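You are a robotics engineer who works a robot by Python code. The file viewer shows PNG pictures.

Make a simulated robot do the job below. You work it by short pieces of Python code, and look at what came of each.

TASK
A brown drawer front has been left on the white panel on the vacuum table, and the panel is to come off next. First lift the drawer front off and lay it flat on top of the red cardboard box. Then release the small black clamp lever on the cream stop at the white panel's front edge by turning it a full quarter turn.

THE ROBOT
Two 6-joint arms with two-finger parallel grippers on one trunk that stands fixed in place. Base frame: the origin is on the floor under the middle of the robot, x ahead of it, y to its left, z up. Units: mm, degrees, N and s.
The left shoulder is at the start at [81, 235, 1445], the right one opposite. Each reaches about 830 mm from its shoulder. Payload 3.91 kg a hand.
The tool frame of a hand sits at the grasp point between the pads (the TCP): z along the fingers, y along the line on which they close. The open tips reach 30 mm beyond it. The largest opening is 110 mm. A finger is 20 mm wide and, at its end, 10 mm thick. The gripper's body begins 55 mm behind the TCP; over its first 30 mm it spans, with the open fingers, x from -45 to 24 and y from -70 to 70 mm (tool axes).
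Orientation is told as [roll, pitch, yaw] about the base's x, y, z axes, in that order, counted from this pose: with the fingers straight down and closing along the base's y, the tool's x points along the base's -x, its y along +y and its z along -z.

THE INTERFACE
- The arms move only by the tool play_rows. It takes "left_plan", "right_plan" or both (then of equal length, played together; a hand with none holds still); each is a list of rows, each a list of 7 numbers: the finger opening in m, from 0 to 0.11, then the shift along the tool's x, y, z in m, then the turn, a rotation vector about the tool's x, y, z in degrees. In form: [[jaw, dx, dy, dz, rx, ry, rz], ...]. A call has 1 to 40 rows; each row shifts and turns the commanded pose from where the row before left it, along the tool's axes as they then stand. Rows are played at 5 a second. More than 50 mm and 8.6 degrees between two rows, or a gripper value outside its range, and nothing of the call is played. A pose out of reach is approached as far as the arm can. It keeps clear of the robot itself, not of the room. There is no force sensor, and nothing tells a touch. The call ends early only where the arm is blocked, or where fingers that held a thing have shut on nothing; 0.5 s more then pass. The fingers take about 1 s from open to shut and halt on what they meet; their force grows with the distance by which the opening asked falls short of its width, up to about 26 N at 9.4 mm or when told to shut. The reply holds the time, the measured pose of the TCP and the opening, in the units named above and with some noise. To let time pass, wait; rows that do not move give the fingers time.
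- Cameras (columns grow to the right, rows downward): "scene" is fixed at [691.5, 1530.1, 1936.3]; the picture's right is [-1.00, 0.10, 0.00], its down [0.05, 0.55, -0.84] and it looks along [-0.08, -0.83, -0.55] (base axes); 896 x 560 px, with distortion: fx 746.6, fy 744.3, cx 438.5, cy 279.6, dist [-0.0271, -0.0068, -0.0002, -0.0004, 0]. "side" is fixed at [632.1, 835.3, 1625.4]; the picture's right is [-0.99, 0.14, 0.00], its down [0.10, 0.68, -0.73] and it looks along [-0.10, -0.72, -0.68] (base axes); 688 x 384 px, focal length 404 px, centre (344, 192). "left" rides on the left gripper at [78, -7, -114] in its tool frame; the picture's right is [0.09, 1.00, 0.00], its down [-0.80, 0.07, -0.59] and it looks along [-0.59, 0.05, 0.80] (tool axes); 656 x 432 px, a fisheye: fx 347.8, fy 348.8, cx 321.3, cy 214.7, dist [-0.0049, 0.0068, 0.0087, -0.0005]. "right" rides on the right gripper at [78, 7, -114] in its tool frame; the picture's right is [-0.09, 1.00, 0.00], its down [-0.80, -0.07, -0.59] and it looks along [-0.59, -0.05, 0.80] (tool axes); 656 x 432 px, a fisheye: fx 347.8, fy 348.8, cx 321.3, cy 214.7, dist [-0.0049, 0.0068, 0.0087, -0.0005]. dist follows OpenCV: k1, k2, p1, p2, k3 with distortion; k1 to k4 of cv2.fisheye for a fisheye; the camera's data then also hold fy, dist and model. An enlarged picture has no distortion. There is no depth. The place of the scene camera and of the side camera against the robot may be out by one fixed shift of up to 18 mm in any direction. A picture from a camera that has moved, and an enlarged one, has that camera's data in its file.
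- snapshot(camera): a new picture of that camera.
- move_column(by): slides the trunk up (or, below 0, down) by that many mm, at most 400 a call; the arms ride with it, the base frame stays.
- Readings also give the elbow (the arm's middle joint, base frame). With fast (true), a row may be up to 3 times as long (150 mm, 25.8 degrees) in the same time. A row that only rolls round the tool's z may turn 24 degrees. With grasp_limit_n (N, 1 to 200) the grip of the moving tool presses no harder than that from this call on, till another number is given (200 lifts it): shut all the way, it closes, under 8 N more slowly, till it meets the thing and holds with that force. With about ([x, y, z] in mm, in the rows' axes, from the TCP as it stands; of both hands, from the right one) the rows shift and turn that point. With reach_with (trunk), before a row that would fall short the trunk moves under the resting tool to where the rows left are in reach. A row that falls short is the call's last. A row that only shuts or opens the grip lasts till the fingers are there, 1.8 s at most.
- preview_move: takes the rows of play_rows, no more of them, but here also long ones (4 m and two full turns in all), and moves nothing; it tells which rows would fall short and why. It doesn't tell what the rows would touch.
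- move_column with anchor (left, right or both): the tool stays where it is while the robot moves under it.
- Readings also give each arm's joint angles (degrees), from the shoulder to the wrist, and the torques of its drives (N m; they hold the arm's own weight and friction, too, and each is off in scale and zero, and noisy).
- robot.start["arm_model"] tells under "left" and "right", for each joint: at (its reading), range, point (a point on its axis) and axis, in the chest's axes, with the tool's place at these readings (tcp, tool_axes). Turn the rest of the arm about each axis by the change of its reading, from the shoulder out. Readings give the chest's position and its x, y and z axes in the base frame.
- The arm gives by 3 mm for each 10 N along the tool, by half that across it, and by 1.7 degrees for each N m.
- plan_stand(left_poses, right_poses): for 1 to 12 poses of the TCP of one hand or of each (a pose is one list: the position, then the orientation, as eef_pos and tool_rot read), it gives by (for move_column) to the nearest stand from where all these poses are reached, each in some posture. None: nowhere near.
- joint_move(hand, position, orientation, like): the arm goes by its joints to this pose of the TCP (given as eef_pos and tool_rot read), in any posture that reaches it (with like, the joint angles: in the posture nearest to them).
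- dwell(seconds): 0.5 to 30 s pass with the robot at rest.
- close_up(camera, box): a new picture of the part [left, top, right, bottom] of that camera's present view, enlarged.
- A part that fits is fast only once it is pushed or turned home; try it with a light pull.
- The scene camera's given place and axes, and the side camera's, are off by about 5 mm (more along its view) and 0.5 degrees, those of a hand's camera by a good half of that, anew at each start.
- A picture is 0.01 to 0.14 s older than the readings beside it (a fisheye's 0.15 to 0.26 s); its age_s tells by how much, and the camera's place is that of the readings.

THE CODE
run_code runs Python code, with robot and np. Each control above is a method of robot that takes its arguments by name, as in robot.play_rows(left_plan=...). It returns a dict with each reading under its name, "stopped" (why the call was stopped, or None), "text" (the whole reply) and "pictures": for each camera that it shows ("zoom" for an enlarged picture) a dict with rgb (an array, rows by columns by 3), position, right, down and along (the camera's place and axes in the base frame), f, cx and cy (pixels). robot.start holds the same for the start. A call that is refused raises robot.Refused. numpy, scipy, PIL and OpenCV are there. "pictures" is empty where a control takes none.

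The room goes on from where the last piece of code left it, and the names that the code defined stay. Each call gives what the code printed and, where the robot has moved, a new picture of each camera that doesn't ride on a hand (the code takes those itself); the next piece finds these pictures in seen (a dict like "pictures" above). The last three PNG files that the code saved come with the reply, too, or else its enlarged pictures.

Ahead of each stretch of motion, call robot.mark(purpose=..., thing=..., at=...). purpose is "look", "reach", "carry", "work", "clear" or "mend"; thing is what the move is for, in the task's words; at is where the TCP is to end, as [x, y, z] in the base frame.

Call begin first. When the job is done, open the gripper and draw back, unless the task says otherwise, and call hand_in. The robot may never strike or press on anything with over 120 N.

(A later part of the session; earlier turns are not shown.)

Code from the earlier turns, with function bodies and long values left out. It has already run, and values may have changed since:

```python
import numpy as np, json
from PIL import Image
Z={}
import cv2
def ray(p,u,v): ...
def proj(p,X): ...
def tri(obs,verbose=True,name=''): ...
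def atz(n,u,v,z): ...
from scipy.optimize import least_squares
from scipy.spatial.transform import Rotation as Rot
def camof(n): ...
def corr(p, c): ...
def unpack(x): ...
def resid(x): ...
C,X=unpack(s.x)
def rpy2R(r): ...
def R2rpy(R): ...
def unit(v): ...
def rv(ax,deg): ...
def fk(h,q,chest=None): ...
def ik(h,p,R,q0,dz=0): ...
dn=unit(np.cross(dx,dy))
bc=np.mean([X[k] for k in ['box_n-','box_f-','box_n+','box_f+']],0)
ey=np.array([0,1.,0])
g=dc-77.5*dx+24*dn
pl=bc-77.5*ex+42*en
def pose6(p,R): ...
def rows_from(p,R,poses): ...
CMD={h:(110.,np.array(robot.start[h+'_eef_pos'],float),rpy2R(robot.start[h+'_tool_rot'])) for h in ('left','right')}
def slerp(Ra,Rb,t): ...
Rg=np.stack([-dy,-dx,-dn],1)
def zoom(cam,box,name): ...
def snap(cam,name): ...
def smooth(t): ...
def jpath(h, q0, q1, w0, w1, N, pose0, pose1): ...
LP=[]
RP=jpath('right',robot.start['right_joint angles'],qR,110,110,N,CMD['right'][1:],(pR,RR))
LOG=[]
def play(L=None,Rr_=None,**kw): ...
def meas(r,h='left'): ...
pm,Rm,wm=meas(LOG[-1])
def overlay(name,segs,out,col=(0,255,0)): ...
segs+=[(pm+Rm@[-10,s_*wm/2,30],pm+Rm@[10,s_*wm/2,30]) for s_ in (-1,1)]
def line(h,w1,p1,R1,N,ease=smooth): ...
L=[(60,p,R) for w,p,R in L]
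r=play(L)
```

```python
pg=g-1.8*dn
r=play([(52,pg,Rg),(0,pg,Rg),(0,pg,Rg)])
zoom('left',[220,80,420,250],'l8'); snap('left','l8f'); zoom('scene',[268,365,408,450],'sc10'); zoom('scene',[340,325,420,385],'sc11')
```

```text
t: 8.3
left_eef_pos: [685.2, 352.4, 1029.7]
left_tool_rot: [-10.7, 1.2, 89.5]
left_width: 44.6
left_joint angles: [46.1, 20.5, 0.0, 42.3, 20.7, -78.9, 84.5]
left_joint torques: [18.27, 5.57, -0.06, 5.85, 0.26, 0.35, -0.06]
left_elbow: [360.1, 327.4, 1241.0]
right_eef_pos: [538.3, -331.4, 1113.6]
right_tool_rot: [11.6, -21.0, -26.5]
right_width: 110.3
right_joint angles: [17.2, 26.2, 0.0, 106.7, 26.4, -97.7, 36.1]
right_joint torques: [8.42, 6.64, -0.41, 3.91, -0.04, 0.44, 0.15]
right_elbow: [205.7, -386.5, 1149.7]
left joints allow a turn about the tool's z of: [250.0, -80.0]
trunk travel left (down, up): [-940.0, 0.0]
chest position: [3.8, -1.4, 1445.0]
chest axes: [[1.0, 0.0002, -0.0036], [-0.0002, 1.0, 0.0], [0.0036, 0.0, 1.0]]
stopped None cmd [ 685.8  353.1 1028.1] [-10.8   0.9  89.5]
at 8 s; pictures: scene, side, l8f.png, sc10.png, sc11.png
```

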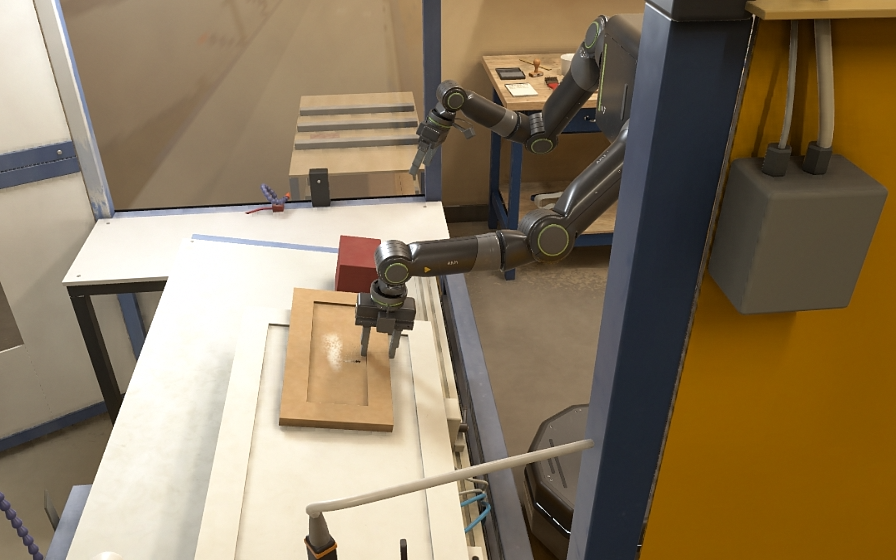

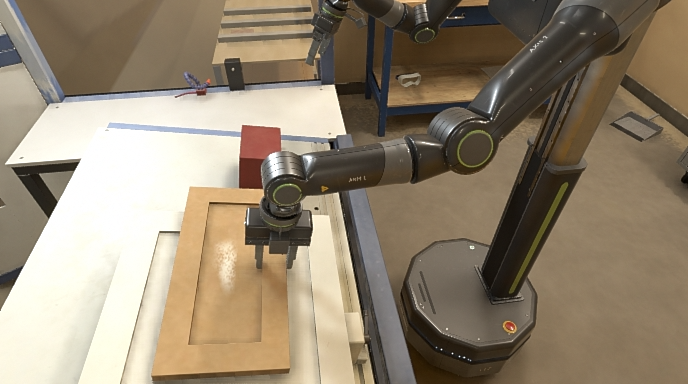

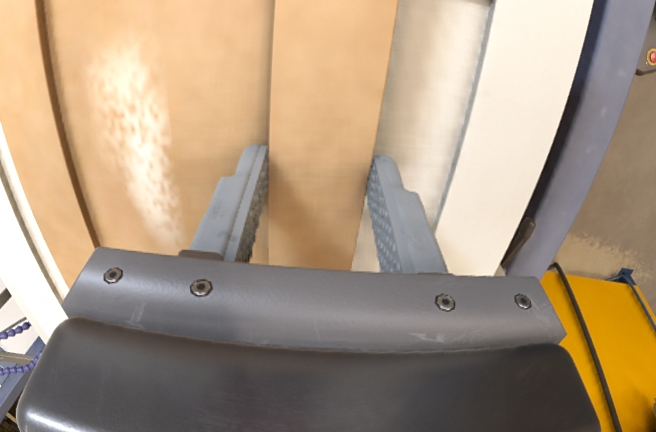

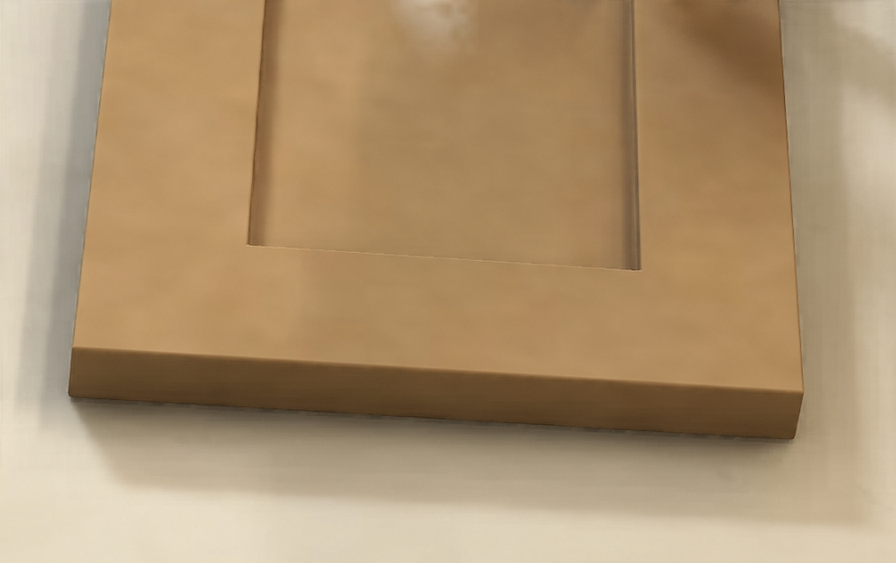

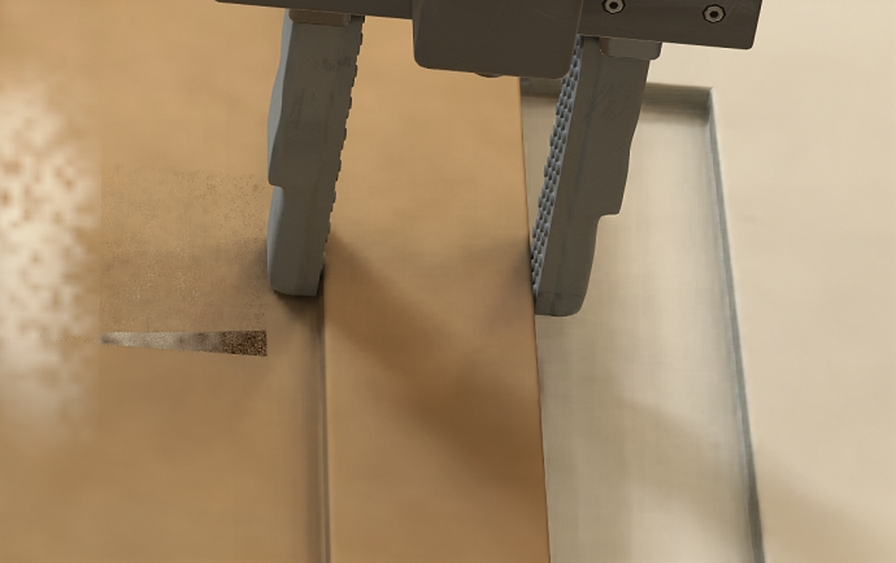

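```python
robot.mark(purpose='carry',thing='brown drawer front',at=[float(v) for v in pl])
Rc=rv([0,1,0],-0.8)@Rg
r=play(line('left',0,g+14*dn,Rc,5))
snap('left','l9f'); zoom('scene',[268,355,408,440],'sc12'); zoom('scene',[340,325,420,385],'sc13')
```

```text
t: 9.5
left_eef_pos: [681.8, 352.8, 1041.9]
left_tool_rot: [-10.5, 1.1, 89.5]
left_width: 45.1
left_joint angles: [44.7, 21.1, 0.0, 47.3, 21.0, -82.5, 85.6]
left_joint torques: [23.31, 8.66, 0.03, 9.01, 0.15, 1.02, 0.04]
left_elbow: [350.2, 333.8, 1233.1]
right_eef_pos: [538.9, -331.1, 1113.5]
right_tool_rot: [11.5, -21.0, -26.5]
right_width: 110.3
right_joint angles: [17.0, 26.3, 0.0, 107.1, 26.5, -97.8, 36.3]
right_joint torques: [8.72, 6.43, -0.1, 3.71, -0.03, 0.46, 0.2]
right_elbow: [204.2, -385.7, 1153.6]
left joints allow a turn about the tool's z of: [250.0, -80.0]
trunk travel left (down, up): [-940.0, 0.0]
chest position: [8.4, 0.6, 1444.6]
chest axes: [[1.0, -0.0001, -0.0054], [0.0001, 1.0, -0.0003], [0.0054, 0.0003, 1.0]]
stopped None cmd [ 682.8  353.4 1043.6] [-11.6   0.9  89.5]
at 10 s; pictures: scene, side, l9f.png, sc12.png, sc13.png
```

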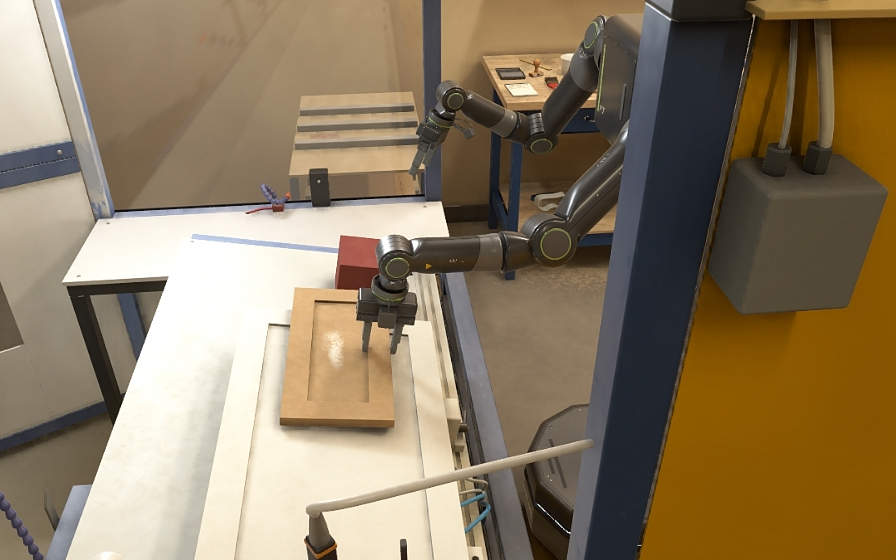

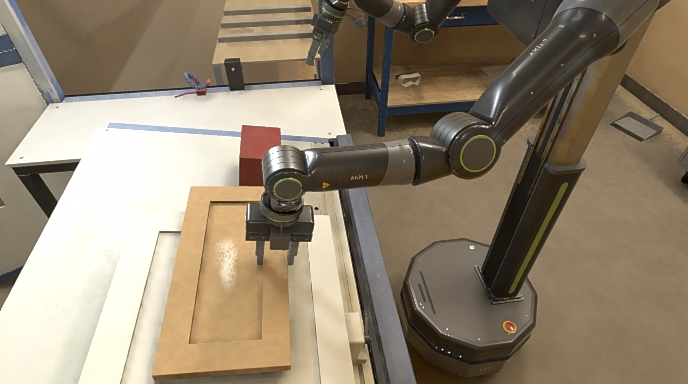

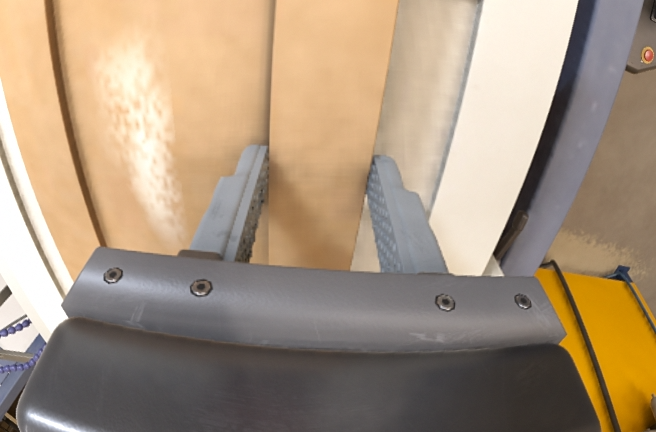

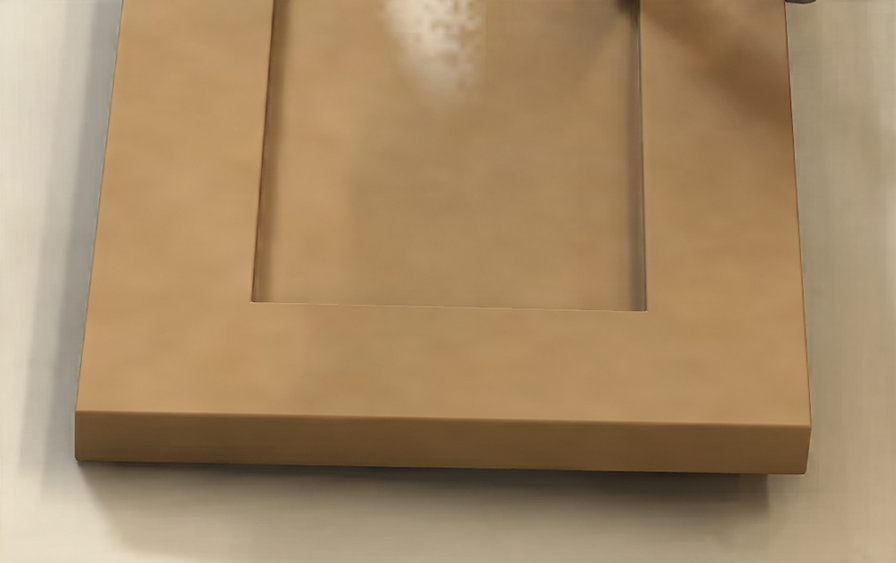

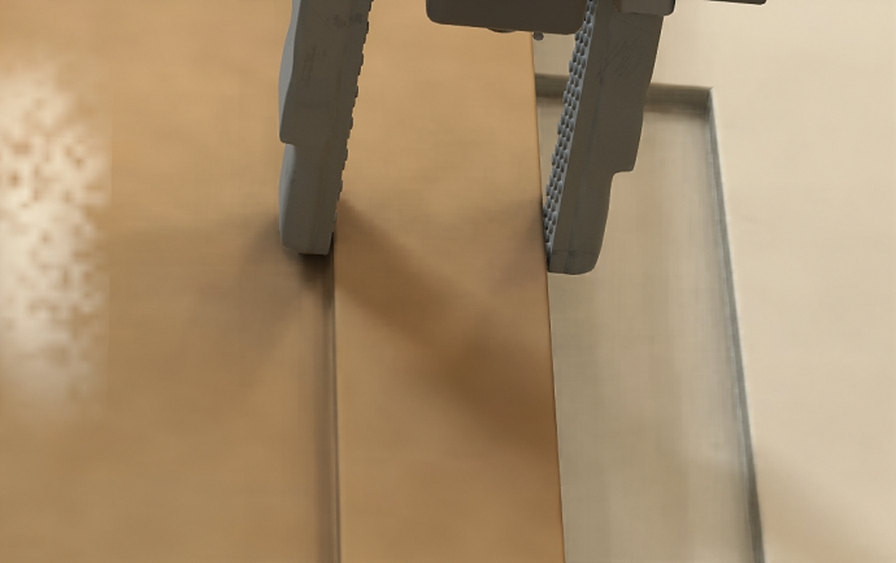

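```python
a=np.radians(10.7); ex=np.array([np.cos(a),0,np.sin(a)]); en=np.cross(ex,ey)
O=X['p_n-'].copy()
def T(p): return np.array([(p-O)@ex,p[1],(p-O)@en])
def W(s,y,h): return np.array([O[0],y,O[2]])+s*ex+h*en
for k in X: print(k,T(X[k]).round(1))
for nm,o in (('stop top front +y',[('sc2',478,253),('sd2',366,222),('l1',471,408),('r1',572,320)]),('stop top front -y',[('sc2',459,148),('sd2',340,85),('l1',233,391),('r1',385,338)]),('stop top back -y',[('sc2',388,143),('sd2',271,86)]),('foot top front +y',[('sc2',497,390),('sd2',379,307),('l1',468,264)])):
    print(T(tri(o,name=nm)).round(1))
print(T(bc))
Rh=np.stack([-ey,-en,ex],1); print(np.linalg.det(Rh),R2rpy(Rh))
gh=W(-50+14,352,9); ph=bc+(-100+14)*ex+9*en
for dz in (0,-100,-200,-300):
  for yaw in (0,-15,-30):
    R_=rv(en,yaw)@Rh
    for seed in ([0,20,0,70,10,30,90],[0,20,0,70,120,-30,-30],[0,20,0,70,-120,-30,170]):
        q,e,pts=ik('left',gh,R_,seed,dz); s_=f'{dz} {yaw} {q.round()} {e:.1f}'
        for t in np.linspace(0,1,9)[1:]:
            q,e,pts=ik('left',gh+(ph-gh)*t,R_,q,dz)
        print(s_,'->',q.round(),round(e,1),pts[3].round())
```

```text
box_n+ [103.8  53.2  29.4]
box_n- [103.5 -84.6  29.9]
box_f+ [203.1  52.2  28.6]
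box_f- [202.6 -86.5  28.6]
boxb_n+ [103.6  53.3 -94.8]
boxb_n- [102.4 -82.9 -91.5]
df_n- [101.8 151.3  20.3]
df_f- [301.8 153.   21. ]
df_n+ [104.2 553.   14. ]
df_f+ [303.6 552.1  13.7]
dfb_n+ [103.9 553.   -4. ]
dfb_f+ [303.6 551.9  -4.8]
dfi_n+ [148.4 508.   14.3]
dfi_f+ [259.  507.6  13.8]
dfi_n- [147.  199.   22.1]
dfi_f- [257.6 197.1  20.5]
p_n- [  0.  206.6   0. ]
p_f- [400.2 210.8   1.5]
pi_n- [5.440e+01 2.612e+02 2.000e-01]
pi_f- [345.5 265.5   2.9]
hole1 [   3.7 -136.7  -95.4]
hole2 [  4.3  90.  -95.4]
screw [-57.4 474.2 -56.1]
ltip [-59.4 418.9 -53.2]
fL+ [-138.7  533.8  316.3]
fL- [-139.3  414.   317.3]
fR+ [ 64.6 117.7 191.5]
stop top front +y [541.4 504.5 952.8] [0.8 1.2 1.4 0.1]
[-30.5 504.5  -7.8]
stop top front -y [541.4 446.  951.2] [0.4 0.4 0.4 0.7]
[-30.8 446.   -9.3]
stop top back -y [568.8 446.4 957. ] [0.3 0.3]
[ -2.8 446.4  -8.7]
foot top front +y [534.1 505.4 882.8] [0.7 1.2 0.6]
[-50.7 505.4 -75.2]
[153.21429812 -16.43506971  29.1267552 ]
1.0 [-100.7    0.    90. ]
0 0 [  2.  13.   0.  54.   4.  44. 100.] 0.0 -> [ 31. -20.   0.  21.  17.  55.  61.] 0.0 [ 252.   99. 1168.]
0 0 [ -0.  17.   0.  64. 164. -33. -60.] 45.5 -> [ 14. -20.   0.  54. 164. -27. -96.] 55.2 [ 173.  115. 1128.]
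0 0 [  2.  13.   0.  54.   4.  44. 100.] 0.0 -> [ 31. -20.   0.  21.  17.  55.  61.] 0.0 [ 252.   99. 1168.]
0 -15 [  5.  18.   0.  48. -14.  53. 117.] 0.0 -> [ 24. -17.   0.  35.  -8.  41.  80.] 0.0 [ 225.  124. 1143.]
0 -15 [  5.  18.   0.  49. 164. -52. -62.] 4.7 -> [ 20. -17.   0.  42. 164. -35. -94.] 11.7 [ 209.  128. 1136.]
0 -15 [  5.  18.   0.  48. -14.  53. 117.] 0.0 -> [ 24. -17.   0.  35.  -8.  41.  80.] 0.0 [ 225.  124. 1143.]
0 -30 [ 11.  22.   0.  36. -28.  67. 126.] 0.0 -> [ 24. -12.   0.  39. -34.  39. 105.] 0.0 [ 230.  151. 1137.]
0 -30 [ 11.  22.   0.  36. 152. -67. -54.] 0.0 -> [ 24. -12.   0.  39. 146. -39. -75.] 0.0 [ 230.  151. 1137.]
0 -30 [ 11.  22.   0.  36. -28.  67. 126.] 0.0 -> [ 24. -12.   0.  39. -34.  39. 105.] 0.0 [ 230.  151. 1137.]
-100 0 [-5. 16.  0. 84.  8. 22. 98.] 0.0 -> [ 18. -23.   0.  57.   6.  30.  62.] 24.4 [ 192.   93. 1043.]
-100 0 [ -6.  19.   0.  88. 164. -14. -56.] 31.8 -> [ 13. -23.   0.  68. 164. -19. -98.] 36.4 [ 168.   95. 1035.]
-100 0 [ -7.  17.   0.  96. -65.  -1. 172.] 44.2 -> [ 18. -23.   0.  57.   6.  30.  62.] 24.4 [ 192.   93. 1043.]
-100 -15 [ -4.  22.   0.  79. -18.  31. 128.] 0.0 -> [ 14. -23.   0.  68. -34.  17. 100.] 0.0 [ 170.   97. 1035.]
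-100 -15 [ -4.  22.   0.  79. 162. -31. -52.] 0.0 -> [ 14. -23.   0.  68. 146. -17. -80.] 0.0 [ 170.   97. 1035.]
-100 -15 [ -4.  22.   0.  79. -18.  31. 128.] 0.0 -> [ 14. -23.   0.  68. -34.  17. 100.] 0.0 [ 170.   97. 1035.]
-100 -30 [  0.  27.   0.  72. -31.  46. 142.] 0.0 -> [ 15. -17.   0.  70. -73.  25. 143.] 0.0 [ 184.  131. 1026.]
-100 -30 [  0.  27.   0.  72. 149. -46. -38.] 0.0 -> [ 15. -17.   0.  70. 107. -25. -37.] 0.0 [ 184.  131. 1026.]
-100 -30 [  0.  27.   0.  72. -31.  46. 142.] 0.0 -> [ 15. -17.   0.  70. -73.  25. 143.] 0.0 [ 184.  131. 1026.]
-200 0 [ -7.  21.   0. 104.  60.   5.  51.] 0.0 -> [ 18. -23.   0.  77. 164. -10. -97.] 53.2 [191.  93. 943.]
-200 0 [ -7.  21.   0. 104.  60.   5.  51.] 0.0 -> [ 18. -23.   0.  77. 164. -10. -97.] 53.2 [191.  93. 943.]
-200 0 [ -7.  22.   0. 107. -61.  -5. 172.] 10.1 -> [ 18. -23.   0.  77. 164. -10. -97.] 53.2 [191.  93. 943.]
-200 -15 [ -6.  29.   0.  99. -26.  14. 144.] 0.0 -> [  16.  -23.    0.   85. -105.   13.  172.] 22.6 [179.  94. 938.]
-200 -15 [ -6.  29.   0.  99. 154. -14. -36.] 0.0 -> [ 16. -23.   0.  85.  75. -13.  -8.] 22.7 [179.  94. 938.]
-200 -15 [ -6.  29.   0.  99. -26.  14. 144.] 0.0 -> [  16.  -23.    0.   85. -105.   13.  172.] 22.6 [179.  94. 938.]
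-200 -30 [ -3.  36.   0.  92. -35.  31. 157.] 0.0 -> [  16.  -20.    0.   85. -102.   24.  172.] 13.7 [183. 110. 933.]
-200 -30 [ -3.  36.   0.  92. 145. -31. -23.] 0.0 -> [ 16. -21.   0.  88.  62. -26.   8.] 0.0 [183. 108. 934.]
-200 -30 [ -3.  36.   0.  92. -35.  31. 157.] 0.0 -> [  16.  -20.    0.   85. -102.   24.  172.] 13.7 [183. 110. 933.]
-300 0 [ -4.  30.   0. 120. 159.  18. -40.] 0.0 -> [ 26. -23.   0.  89. 164.   9. -97.] 69.6 [227.  89. 860.]
-300 0 [ -4.  30.   0. 120. 159.  18. -40.] 0.0 -> [ 26. -23.   0.  89. 164.   9. -97.] 69.6 [227.  89. 860.]
-300 0 [ -4.  30.   0. 120. -21. -18. 140.] 0.0 -> [ 24. -23.   0.  93.   8. -14.  60.] 67.3 [218.  90. 855.]
-300 -15 [ -5.  40.   0. 113. -43.   2. 172.] 9.6 -> [  21.  -23.    0.   90. -104.   13.  172.] 50.3 [206.  91. 849.]
-300 -15 [ -5.  40.   0. 114.  46.  -4.  83.] 0.0 -> [ 23. -23.   0.  98.  26. -25.  44.] 34.2 [212.  91. 852.]
-300 -15 [ -5.  40.   0. 113. -43.   2. 172.] 9.6 -> [  21.  -23.    0.   90. -104.   13.  172.] 50.3 [206.  91. 849.]
-300 -30 [ -3.  47.   0. 107. -37.  19. 172.] 2.6 -> [  20.  -23.    0.   91. -103.   22.  172.] 49.1 [201.  93. 847.]
-300 -30 [ -3.  47.   0. 107. 140. -18.  -5.] 0.0 -> [ 22. -23.   0. 101.  34. -35.  38.] 0.0 [210.  92. 851.]
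-300 -30 [ -3.  47.   0. 107. -37.  19. 172.] 2.6 -> [  20.  -23.    0.   91. -103.   22.  172.] 49.1 [201.  93. 847.]
at 10 s; pictures: none, as the robot has not moved
```

```python
w0,p0,Rs=CMD['left']; t0=T(p0); print(t0,T(meas(LOG[-1])[0]))
Rt=np.stack([-ey,-ex,-en],1)
L=[];N=14
for i in range(1,N+1):
    u=smooth(min(1,i/11)); v=smooth(max(0,(i-9)/(N-9)))
    L.append((0,W(t0[0]-155*u,t0[1]-20*u,t0[2]+(42.5-t0[2])*v),slerp(Rs,Rt,v)))
pv=robot.preview_move(left_plan=rows_from(p0,Rs,L))['text']; print(pv)
if 'every row' in pv:
    robot.mark(purpose='mend',thing='brown drawer front',at=[float(v) for v in L[-1][1]])
    r=play(L)
    snap('left','l10f'); zoom('scene',[320,280,500,460],'sc14'); zoom('side',[200,185,420,384],'sd8')
```

```text
[125.31065994 353.41547415  55.17421876] [123.98414916 352.8         53.70565508]
every row is in reach
t: 11.7
left_eef_pos: [538.4, 333.7, 1018.3]
left_tool_rot: [-11.6, 1.0, 89.5]
left_width: 0.0
left_joint angles: [18.5, 20.5, 0.0, 88.6, 21.3, -94.8, 93.9]
left_joint torques: [11.99, 5.88, -0.15, 5.91, 0.21, 0.3, -0.08]
left_elbow: [213.1, 351.3, 1137.0]
right_eef_pos: [538.1, -331.3, 1113.7]
right_tool_rot: [11.6, -21.0, -26.5]
right_width: 110.3
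right_joint angles: [17.2, 26.1, 0.0, 106.7, 26.4, -97.7, 36.1]
right_joint torques: [8.92, 6.72, -0.71, 3.84, -0.07, 0.37, 0.08]
right_elbow: [205.4, -384.7, 1152.3]
left joints allow a turn about the tool's z of: [260.0, -70.0]
trunk travel left (down, up): [-940.0, 0.0]
chest position: [5.5, -0.4, 1444.3]
chest axes: [[1.0, 0.0, -0.0032], [0.0, 1.0, 0.0], [0.0032, 0.0, 1.0]]
stopped in row 10 (left hand): the held thing left the tool; the commanded pose is now the measured one
stopped stopped in row 10 (left hand): the held thing left the tool; the commanded pose is now the measured one cmd [ 532.9  333.4 1002.4] [-10.7   0.   90. ]
at 12 s; pictures: scene, side, l10f.png, sc14.png, sd8.png
```

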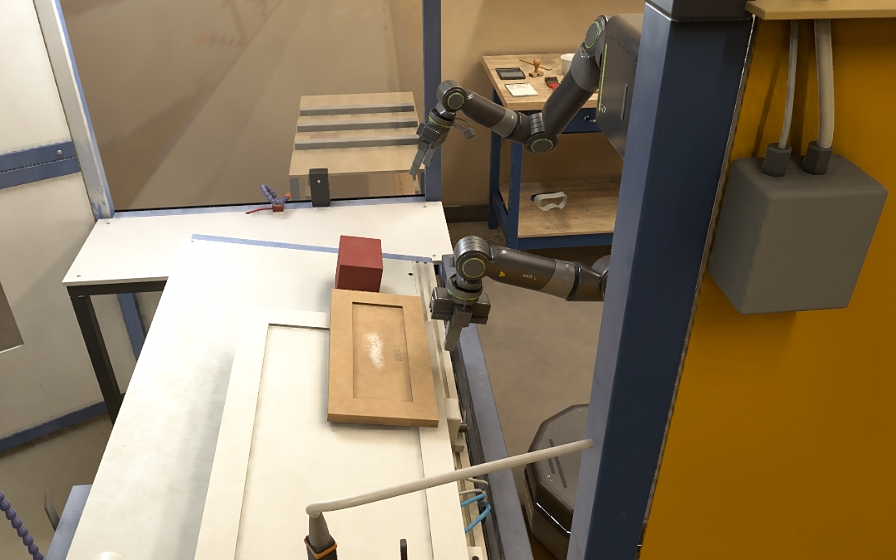

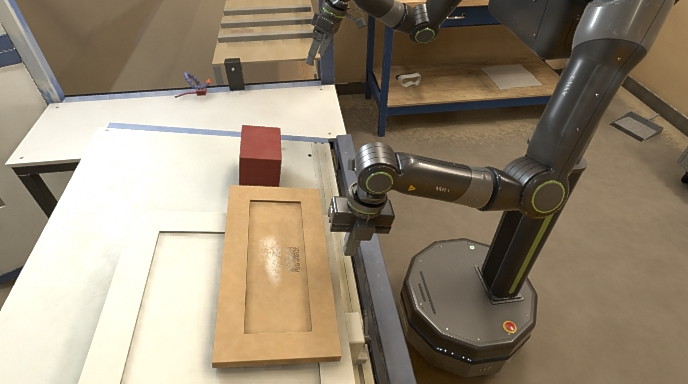

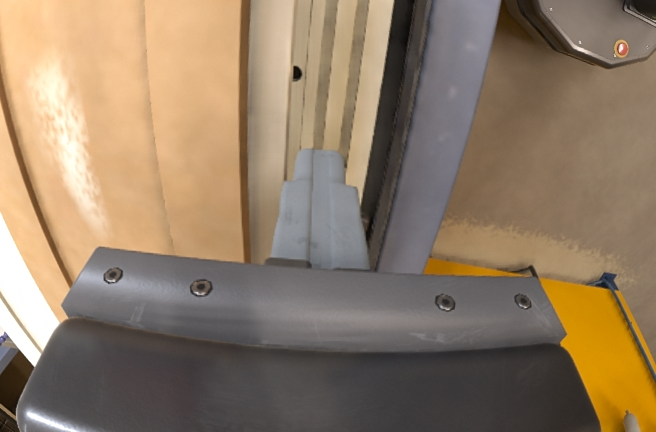

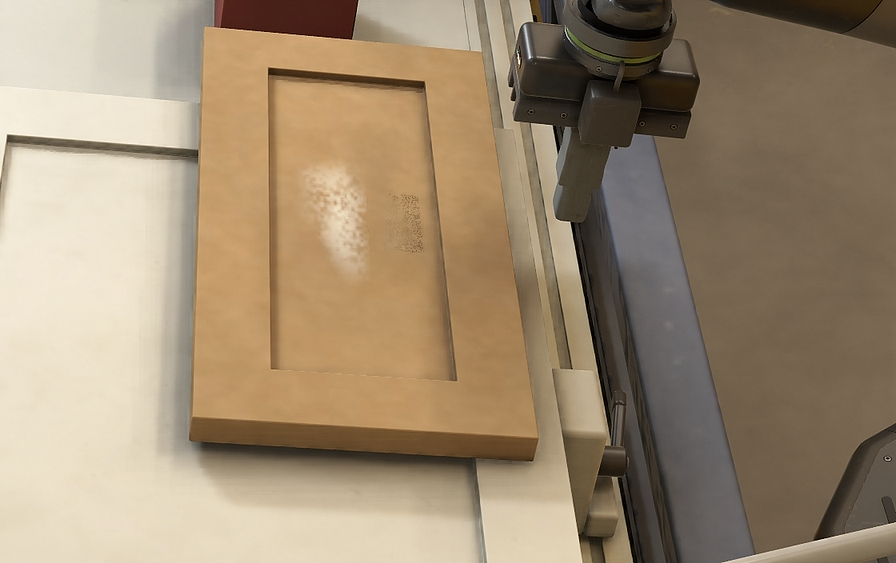

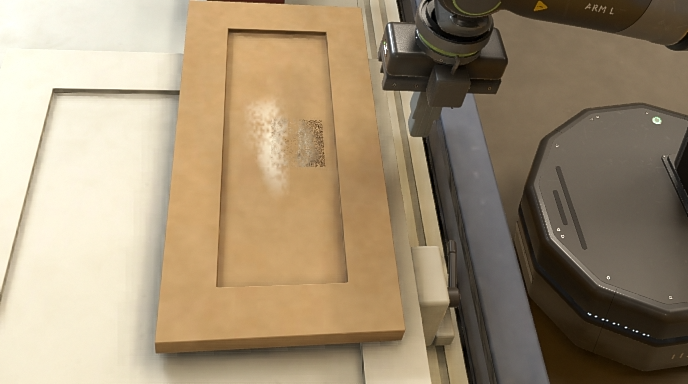

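```python
def df_fit(obs):
    Q={k:tri(v,name=k) for k,v in obs.items()}
    for k in Q: print(k,T(Q[k]).round(1))
    c=np.mean(list(Q.values()),0); ax=unit(Q['f-']+Q['f+']-Q['n-']-Q['n+']); ay=unit(Q['f+']+Q['n+']-Q['n-']-Q['f-']); an=unit(np.cross(ax,ay)); ax=np.cross(ay,an)
    print('centre',c.round(1),T(c).round(1),'yaw',np.degrees(np.arctan2(-ay@ex,ay@ey)).round(2),'tilt',np.degrees([an@ex,an@ey]).round(2))
    return c,ax,ay,an
c2,dx2,dy2,dn2=df_fit({'n-':[('sc14',482,52),('sd8',361,4)],'f-':[('sc14',204,27),('sd8',189,1)],'n+':[('sc14',538.5,437),('sd8',404.5,331)],'f+':[('sc14',190,416),('sd8',156,341.5)]})
print(T(tri([('sc14',514,129),('sd8',381,59)],name='panel corner')))
print(T(tri([('sc14',7,134),('sd8',52,88)],name='panel inner far')))
```

```text
n- [584.  112.7 969.4] [0.1 0.1]
f- [ 782.5  141.4 1025.4] [0.2 0.2]
n+ [587.6 542.5 992.4] [0.3 0.3]
f+ [ 783.9  537.8 1024.3] [1. 1.]
n- [ 14.4 112.7   0.6]
f- [219.9 141.4  18.8]
n+ [ 22.3 542.5  22.5]
f+ [221.  537.8  17.5]
centre [ 684.5  333.6 1002.9] [119.4 333.6  14.9] yaw -0.63 tilt [-1.78 -1.4 ]
panel corner [569.6 207.9 967.4] [0.2 0.2]
[-7.93735371e-02  2.07930960e+02  1.29721316e+00]
panel inner far [ 909.4  262.7 1031.3] [0.3 0.3]
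[345.62059725 262.6771702    1.06105317]
at 12 s; pictures: none, as the robot has not moved
```

```python
zoom('side',[215,165,345,235],'sd9'); zoom('scene',[310,270,450,355],'sc15')
def ath(n,u,v,h):
    o,d=ray(Z[n],u,v); return o+d*(h-(o-O)@en)/(d@en)
for o in [('sc14',482,52),('sc14',204,27),('sc14',538.5,437),('sc14',190,416),('sd8',404.5,331),('sd8',156,341.5),('l10f',247,10),('l10f',243,250)]: print(o,T(ath(*o,19)).round(1))
```

```text
('sc14', 482, 52) [ 19.8 140.4  19. ]
('sc14', 204, 27) [220.1 141.5  19. ]
('sc14', 538.5, 437) [ 20.9 538.6  19. ]
('sc14', 190, 416) [222.1 539.1  19. ]
('sd8', 404.5, 331) [ 21.6 540.8  19. ]
('sd8', 156, 341.5) [220.  538.9  19. ]
('l10f', 247, 10) [ 16.3 264.4  19. ]
('l10f', 243, 250) [ 19.7 395.4  19. ]
at 12 s; pictures: sd9.png, sc15.png
```

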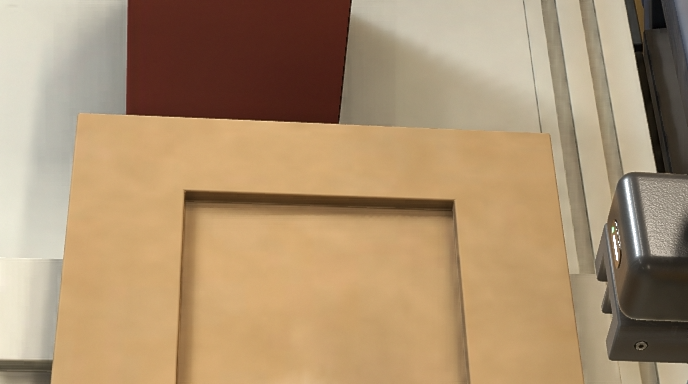

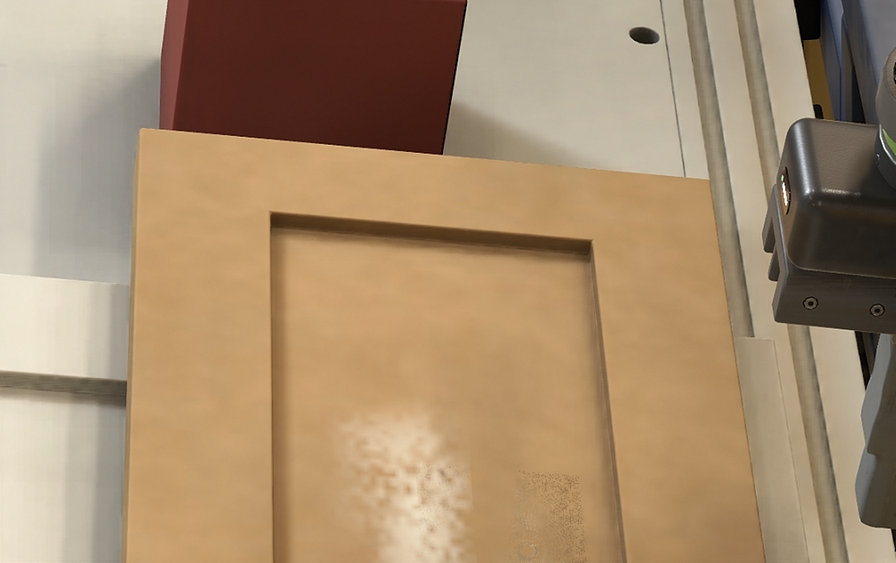

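```python
c2,dx2,dy2,dn2=df_fit({'n-':[('sc15',709,180),('sd9',550,134)],'f-':[('sc15',139,128),('sd9',78,113)],'n+':[('sc14',538.5,437),('sd8',404.5,331)],'f+':[('sc14',190,416),('sd8',156,341.5)]})
pm,Rm,wm=meas(LOG[-1]); CMD['left']=(0,pm,Rm); t0=T(pm); print(t0)
L=[];N=9
for i in range(1,N+1):
    u=smooth(min(1,i/6)); v=smooth(max(0,(i-5)/(N-5)))
    L.append((62,W(t0[0]+(42.5-t0[0])*u,t0[1]+(340-t0[1])*u,t0[2]+(42.3-t0[2])*v),slerp(Rm,Rt,u)))
robot.mark(purpose='mend',thing='brown drawer front',at=[float(v) for v in L[-1][1]])
r=play(L)
zoom('left',[220,80,420,250],'l11'); zoom('scene',[380,325,470,390],'sc16')
```

```text
n- [585.9 139.5 987.9] [0.3 0.3]
f- [ 782.7  138.3 1023.9] [0. 0.]
n+ [587.6 542.5 992.4] [0.3 0.3]
f+ [ 783.9  537.8 1024.3] [1. 1.]
n- [ 19.7 139.5  18.4]
f- [219.8 138.3  17.3]
n+ [ 22.3 542.5  22.5]
f+ [221.  537.8  17.5]
centre [ 685.   339.5 1007.1] [120.7 339.5  18.9] yaw -0.27 tilt [ 0.89 -0.31]
[-21.30425799 333.7         57.14058572]
t: 13.8
left_eef_pos: [603.9, 339.1, 1017.8]
left_tool_rot: [-10.8, -0.1, 90.0]
left_width: 61.8
left_joint angles: [29.4, 19.6, 0.0, 71.1, 19.1, -89.7, 91.0]
left_joint torques: [13.58, 5.11, -0.22, 5.35, 0.19, 0.18, -0.02]
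left_elbow: [277.9, 341.6, 1170.1]
right_eef_pos: [538.1, -331.7, 1113.8]
right_tool_rot: [11.6, -21.0, -26.5]
right_width: 110.3
right_joint angles: [17.2, 26.2, 0.0, 106.8, 26.4, -97.7, 36.1]
right_joint torques: [8.56, 6.51, -0.56, 4.01, 0.01, 0.48, 0.12]
right_elbow: [205.3, -382.7, 1153.8]
left joints allow a turn about the tool's z of: [260.0, -80.0]
trunk travel left (down, up): [-940.0, 0.0]
chest position: [5.8, -0.9, 1444.4]
chest axes: [[1.0, 0.0, -0.0034], [0.0, 1.0, 0.0004], [0.0034, -0.0004, 1.0]]
stopped None cmd [ 603.9  340.  1015.6] [-10.7   0.   90. ]
at 14 s; pictures: scene, side, l11.png, sc16.png
```

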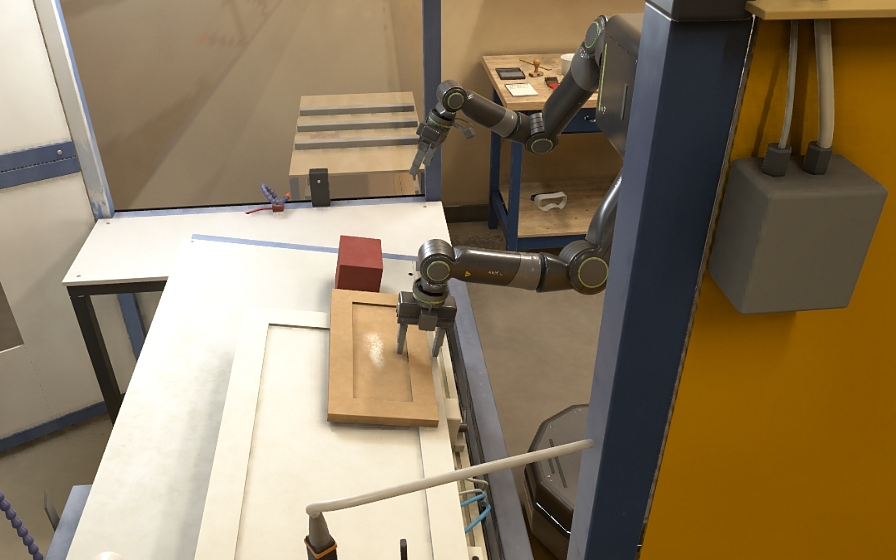

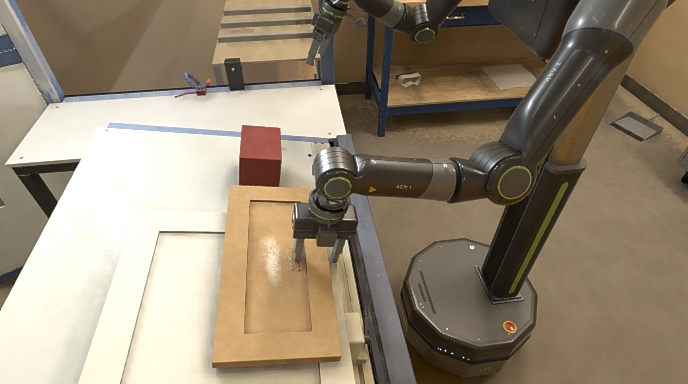

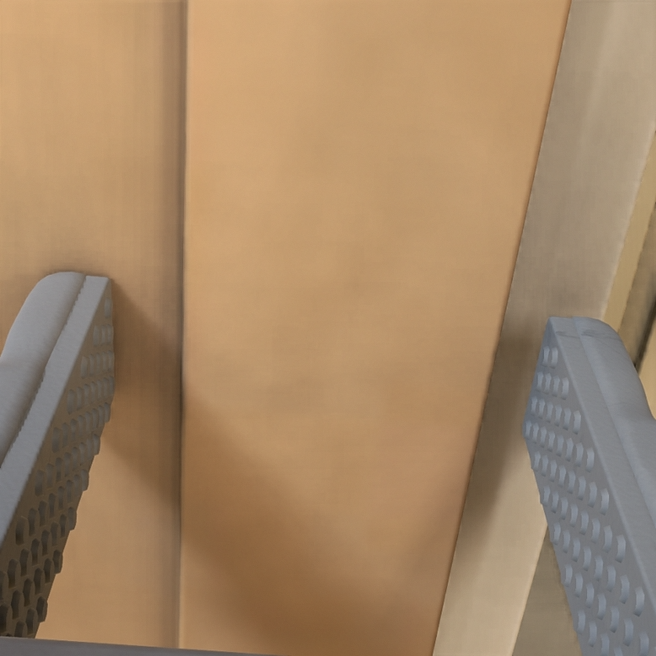

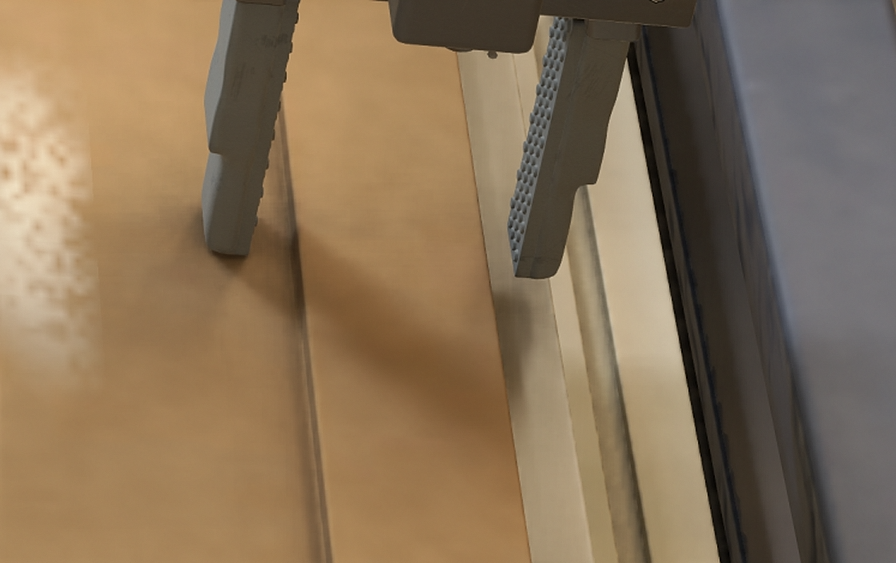

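```python
print(T(meas(LOG[-1])[0]))
L=[(54,W(42,340,43.3),Rt),(0,W(42,340,43.3),Rt)]
N=9
for i in range(1,N+1):
    u=smooth(i/N); L.append((0,W(42-73*u,340,44.3),Rt))
robot.mark(purpose='mend',thing='brown drawer front',at=[float(v) for v in L[-1][1]])
r=play(L); print(T(meas(r)[0]))
snap('left','l12f'); zoom('scene',[350,280,510,450],'sc17'); zoom('side',[240,180,420,384],'sd10')
```

```text
[ 42.96404688 339.1         44.48811602]
t: 16.8
left_eef_pos: [533.9, 340.0, 1003.9]
left_tool_rot: [-10.5, -0.2, 90.0]
left_width: 44.7
left_joint angles: [17.5, 20.2, 0.0, 87.4, 19.8, -93.6, 93.4]
left_joint torques: [11.62, 5.69, -0.3, 7.87, 0.03, 0.23, 0.06]
left_elbow: [207.2, 351.3, 1140.5]
right_eef_pos: [538.9, -331.0, 1113.6]
right_tool_rot: [11.5, -21.0, -26.5]
right_width: 110.3
right_joint angles: [17.2, 26.1, 0.0, 106.7, 26.4, -97.7, 36.1]
right_joint torques: [8.59, 6.92, -0.06, 3.97, -0.02, 0.42, 0.15]
right_elbow: [207.3, -384.3, 1148.9]
left joints allow a turn about the tool's z of: [260.0, -70.0]
trunk travel left (down, up): [-940.0, 0.0]
chest position: [5.8, 1.1, 1444.1]
chest axes: [[1.0, 0.0, -0.004], [0.0, 1.0, -0.0001], [0.004, 0.0001, 1.0]]
stopped None cmd [ 531.3  340.  1003.9] [-10.7   0.   90. ]
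[-28.39961483 340.          43.82646122]
at 17 s; pictures: scene, side, l12f.png, sc17.png, sd10.png
```

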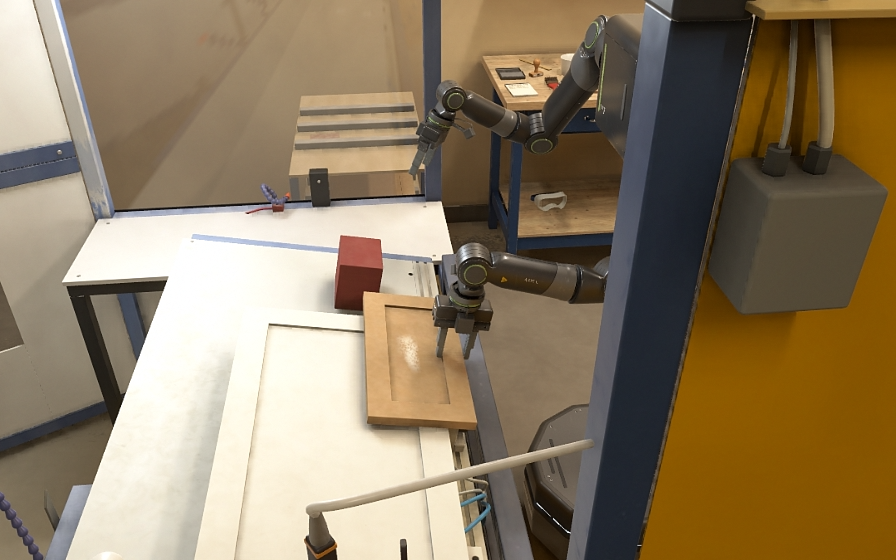

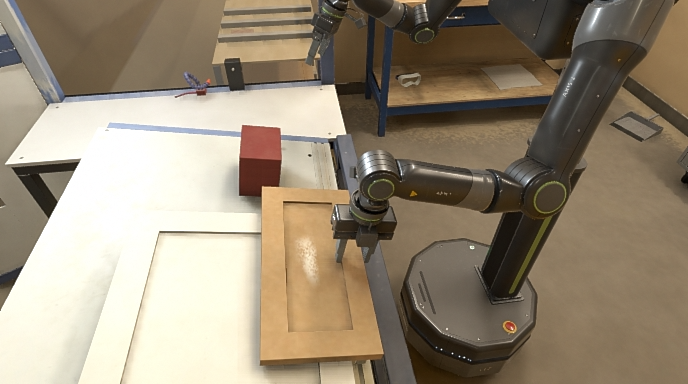

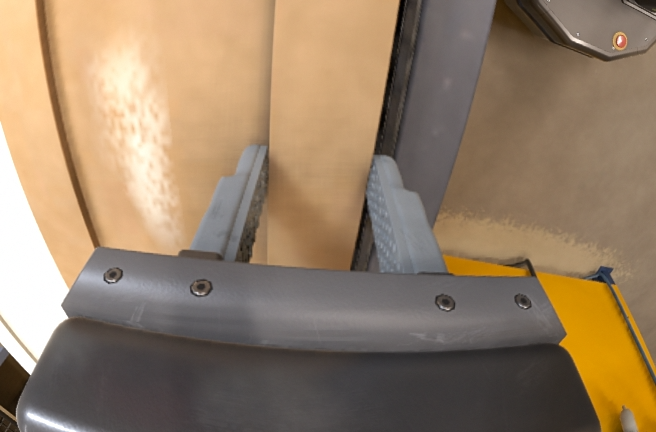

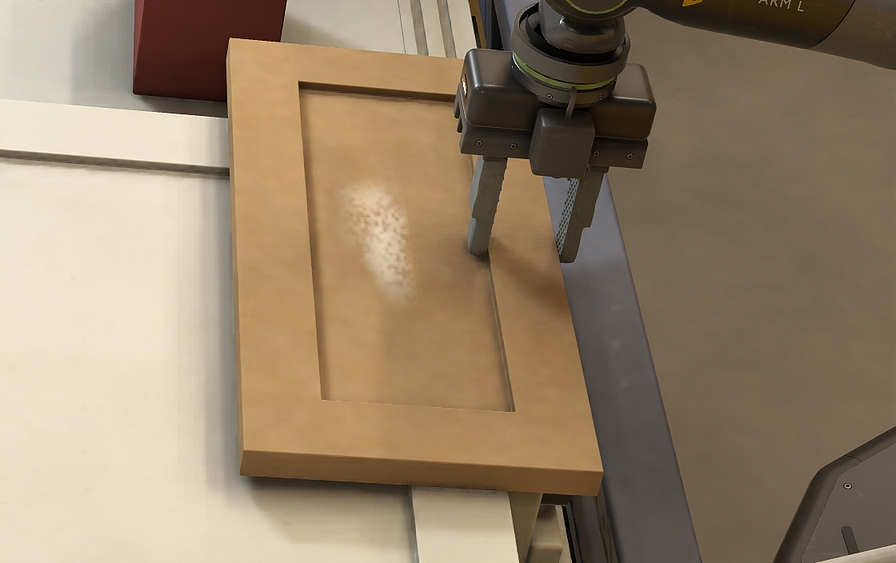

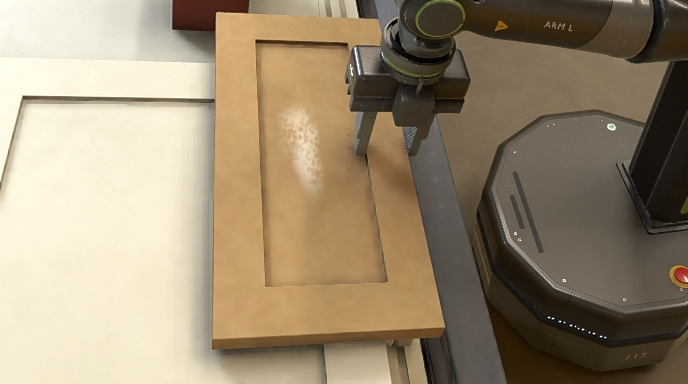

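```python
for o in [('sc17',229,38),('sc17',602,471),('sc17',243,449),('sd10',445,328),('sd10',212,339),('sd10',216,12),('sd10',378,18)]: print(o,T(ath(*o,19.5)).round(1))
def xz(obs):
    A=[];b=[]
    for n,u,v in obs:
        o,d=ray(Z[n],u,v); nn=unit([d[2],-d[0]]); A.append(nn); b.append(nn@o[[0,2]])
    x=np.linalg.lstsq(np.array(A),np.array(b),rcond=None)[0]; return x.round(1),(np.array(A)@x-b).round(1)
print('rail outer',xz([('l12f',474,80),('sc17',672,460),('l0',320,92),('l5',602,50)]))
print('rail inner',xz([('l12f',415,80),('l1',328,103),('l5',565,30),('r1',328,232)]))
print('box bottom far',T(tri([('sc17',133,93),('sd10',172,29)])).round(1))
psi=-8
Rh=rv(en,psi)@np.stack([-ey,-en,ex],1)
gh=W(-37,352,10.3); preh=gh-62*Rh[:,2]
ch=np.array(LOG[-1]['chest position']); q0=np.array(LOG[-1]['left_joint angles'])
q0,_,_=ik('left',CMD['left'][1],Rt,q0)
q1,e,_=ik('left',preh,Rh,[0,15,0,60,0,40,105]); print(q0.round(),q1.round(),e,T(preh))
# fingertip path: up off the frame, round the edge, down to mid thickness
from scipy.interpolate import CubicSpline
tip0=T(CMD['left'][1]+30*Rt[:,2]); tip1=T(preh+30*Rh[:,2])
B=np.array([tip0,tip0+[0,0,42],[tip1[0]-22,tip1[1],62],tip1+[-12,0,0],tip1])
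from math import comb
def bez(B,t): n=len(B)-1; return sum(comb(n,i)*t**i*(1-t)**(n-i)*B[i] for i in range(n+1))
N=20; SW=[]; q=q0.copy()
for i in range(1,N+1):
    t=smooth(i/N); tr=smooth(min(1,max(0,(i-1)/(N-2))))
    tip=W(*bez(B,t)); Rn=slerp(Rt,Rh,tr); j4=q0[4]+(q1[4]-q0[4])*tr
    def f(x):
        qq=np.array([x[0],x[1],0,x[2],j4,x[3],x[4]]); p,R,_=fk('left',qq)
        return np.r_[p+30*R[:,2]-tip,20*Rot.from_matrix(R@Rn.T).as_rotvec()]
    s=least_squares(f,q[[0,1,3,5,6]]); x=s.x; q=np.array([x[0],x[1],0,x[2],j4,x[3],x[4]]); p,R,_=fk('left',q)
    SW.append((58,p,R))
    pts=np.array([T(p+R@[0,yy,zz]) for yy in (-44,-29,29,44) for zz in (30,0,-30)])
    dd=np.hypot(np.maximum(-51-pts[:,0],0),np.maximum(np.maximum(pts[:,2]-19.5,1-pts[:,2]),0)).min()
    print(i,T(tip).round(),q.round(),np.degrees(np.linalg.norm(Rot.from_matrix(R@Rn.T).as_rotvec())).round(1),dd.round(1))
SW=[(58,CMD['left'][1],Rt)]+SW
x=np.array(rows_from(*CMD['left'][1:],SW)); print(np.linalg.norm(x[:,1:4],axis=1).max(),np.linalg.norm(x[:,4:],axis=1).max())
ph=W(153-86,-16+12,38)
ext=[(58,gh,Rh),(58,gh+50*en,Rh),(58,ph+22*en,Rh),(58,ph,Rh),(58,ph-65*Rh[:,2]+[0,30,0],Rh)]
print(robot.preview_move(left_plan=rows_from(*CMD['left'][1:],SW+ext))['text'])
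```

```text
('sc17', 229, 38) [149.3 141.7  19.5]
('sc17', 602, 471) [-49.2 539.4  19.5]
('sc17', 243, 449) [150.2 539.5  19.5]
('sd10', 445, 328) [-49.9 540.9  19.5]
('sd10', 212, 339) [150.4 540.   19.5]
('sd10', 216, 12) [149.7 140.3  19.5]
('sd10', 378, 18) [-50.5 137.9  19.5]
rail outer (array([450.2, 864. ]), array([ 0.4,  3.4, -1.8, -2.4]))
rail inner (array([498.8, 871.6]), array([-4.9, -2.7, -1.6,  8.9]))
 [786.7  52.3 910.8] [0.3 0.3]
box bottom far [202.8  52.3 -94.6]
[ 18.  20.   0.  87.  20. -93.  93.] [ -5.  16.   0.  57.  -6.  50. 110.] 1.6177501002421555e-13 [-98.39662026 360.62873226  10.3       ]
1 [-31. 340.  16.] [ 18.  20.   0.  87.  20. -93.  93.] 0.0 0.0
2 [-31. 340.  19.] [ 17.  20.   0.  88.  20. -93.  94.] 0.4 0.0
3 [-32. 340.  24.] [ 16.  20.   0.  91.  19. -92.  94.] 1.1 5.8
4 [-34. 341.  29.] [ 13.  20.   0.  95.  18. -90.  94.] 2.1 13.2
5 [-38. 342.  35.] [ 10.  20.   0.  99.  17. -86.  95.] 3.3 18.1
6 [-43. 343.  40.] [  6.  20.   0. 103.  15. -80.  96.] 4.5 22.8
7 [-49. 345.  43.] [  1.  20.   0. 107.  13. -72.  96.] 5.7 27.4
8 [-56. 347.  45.] [ -4.  19.   0. 108.  11. -62.  96.] 6.8 31.4
9 [-62. 349.  44.] [ -9.  18.   0. 108.   9. -51.  97.] 7.8 34.8
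10 [-68. 351.  41.] [-12.  17.   0. 106.   7. -38.  97.] 8.7 37.4
11 [-73. 353.  37.] [-15.  16.   0. 103.   5. -24.  98.] 9.4 38.8
12 [-75. 354.  32.] [-16.  15.   0.  97.   3.  -9. 100.] 9.6 38.3
13 [-76. 355.  26.] [-16.  14.   0.  90.   1.   5. 102.] 9.1 36.1
14 [-76. 356.  21.] [-14.  15.   0.  82.  -1.  18. 105.] 7.7 33.7
15 [-75. 356.  16.] [-12.  15.   0.  74.  -3.  29. 107.] 5.7 31.7
16 [-73. 356.  13.] [ -9.  15.   0.  67.  -4.  38. 108.] 3.5 29.8
17 [-72. 356.  11.] [ -7.  16.   0.  62.  -5.  45. 109.] 1.7 28.4
18 [-70. 356.  11.] [ -5.  16.   0.  58.  -6.  49. 110.] 0.4 27.4
19 [-69. 356.  10.] [ -5.  16.   0.  57.  -6.  50. 110.] 0.0 26.7
20 [-69. 356.  10.] [ -5.  16.   0.  57.  -6.  50. 110.] 0.0 26.5
0.010342030842946432 7.630491316750519
left hand would fall short: row 24, 25, 26 (row 24: the arm would meet the robot's body; short by 103.0 mm and 0.0 degrees; the last pose is in reach with the trunk moved by -650.0 mm; with reach_with the robot looks for a place from which the rows are in reach)
at 17 s; pictures: scene, side
```

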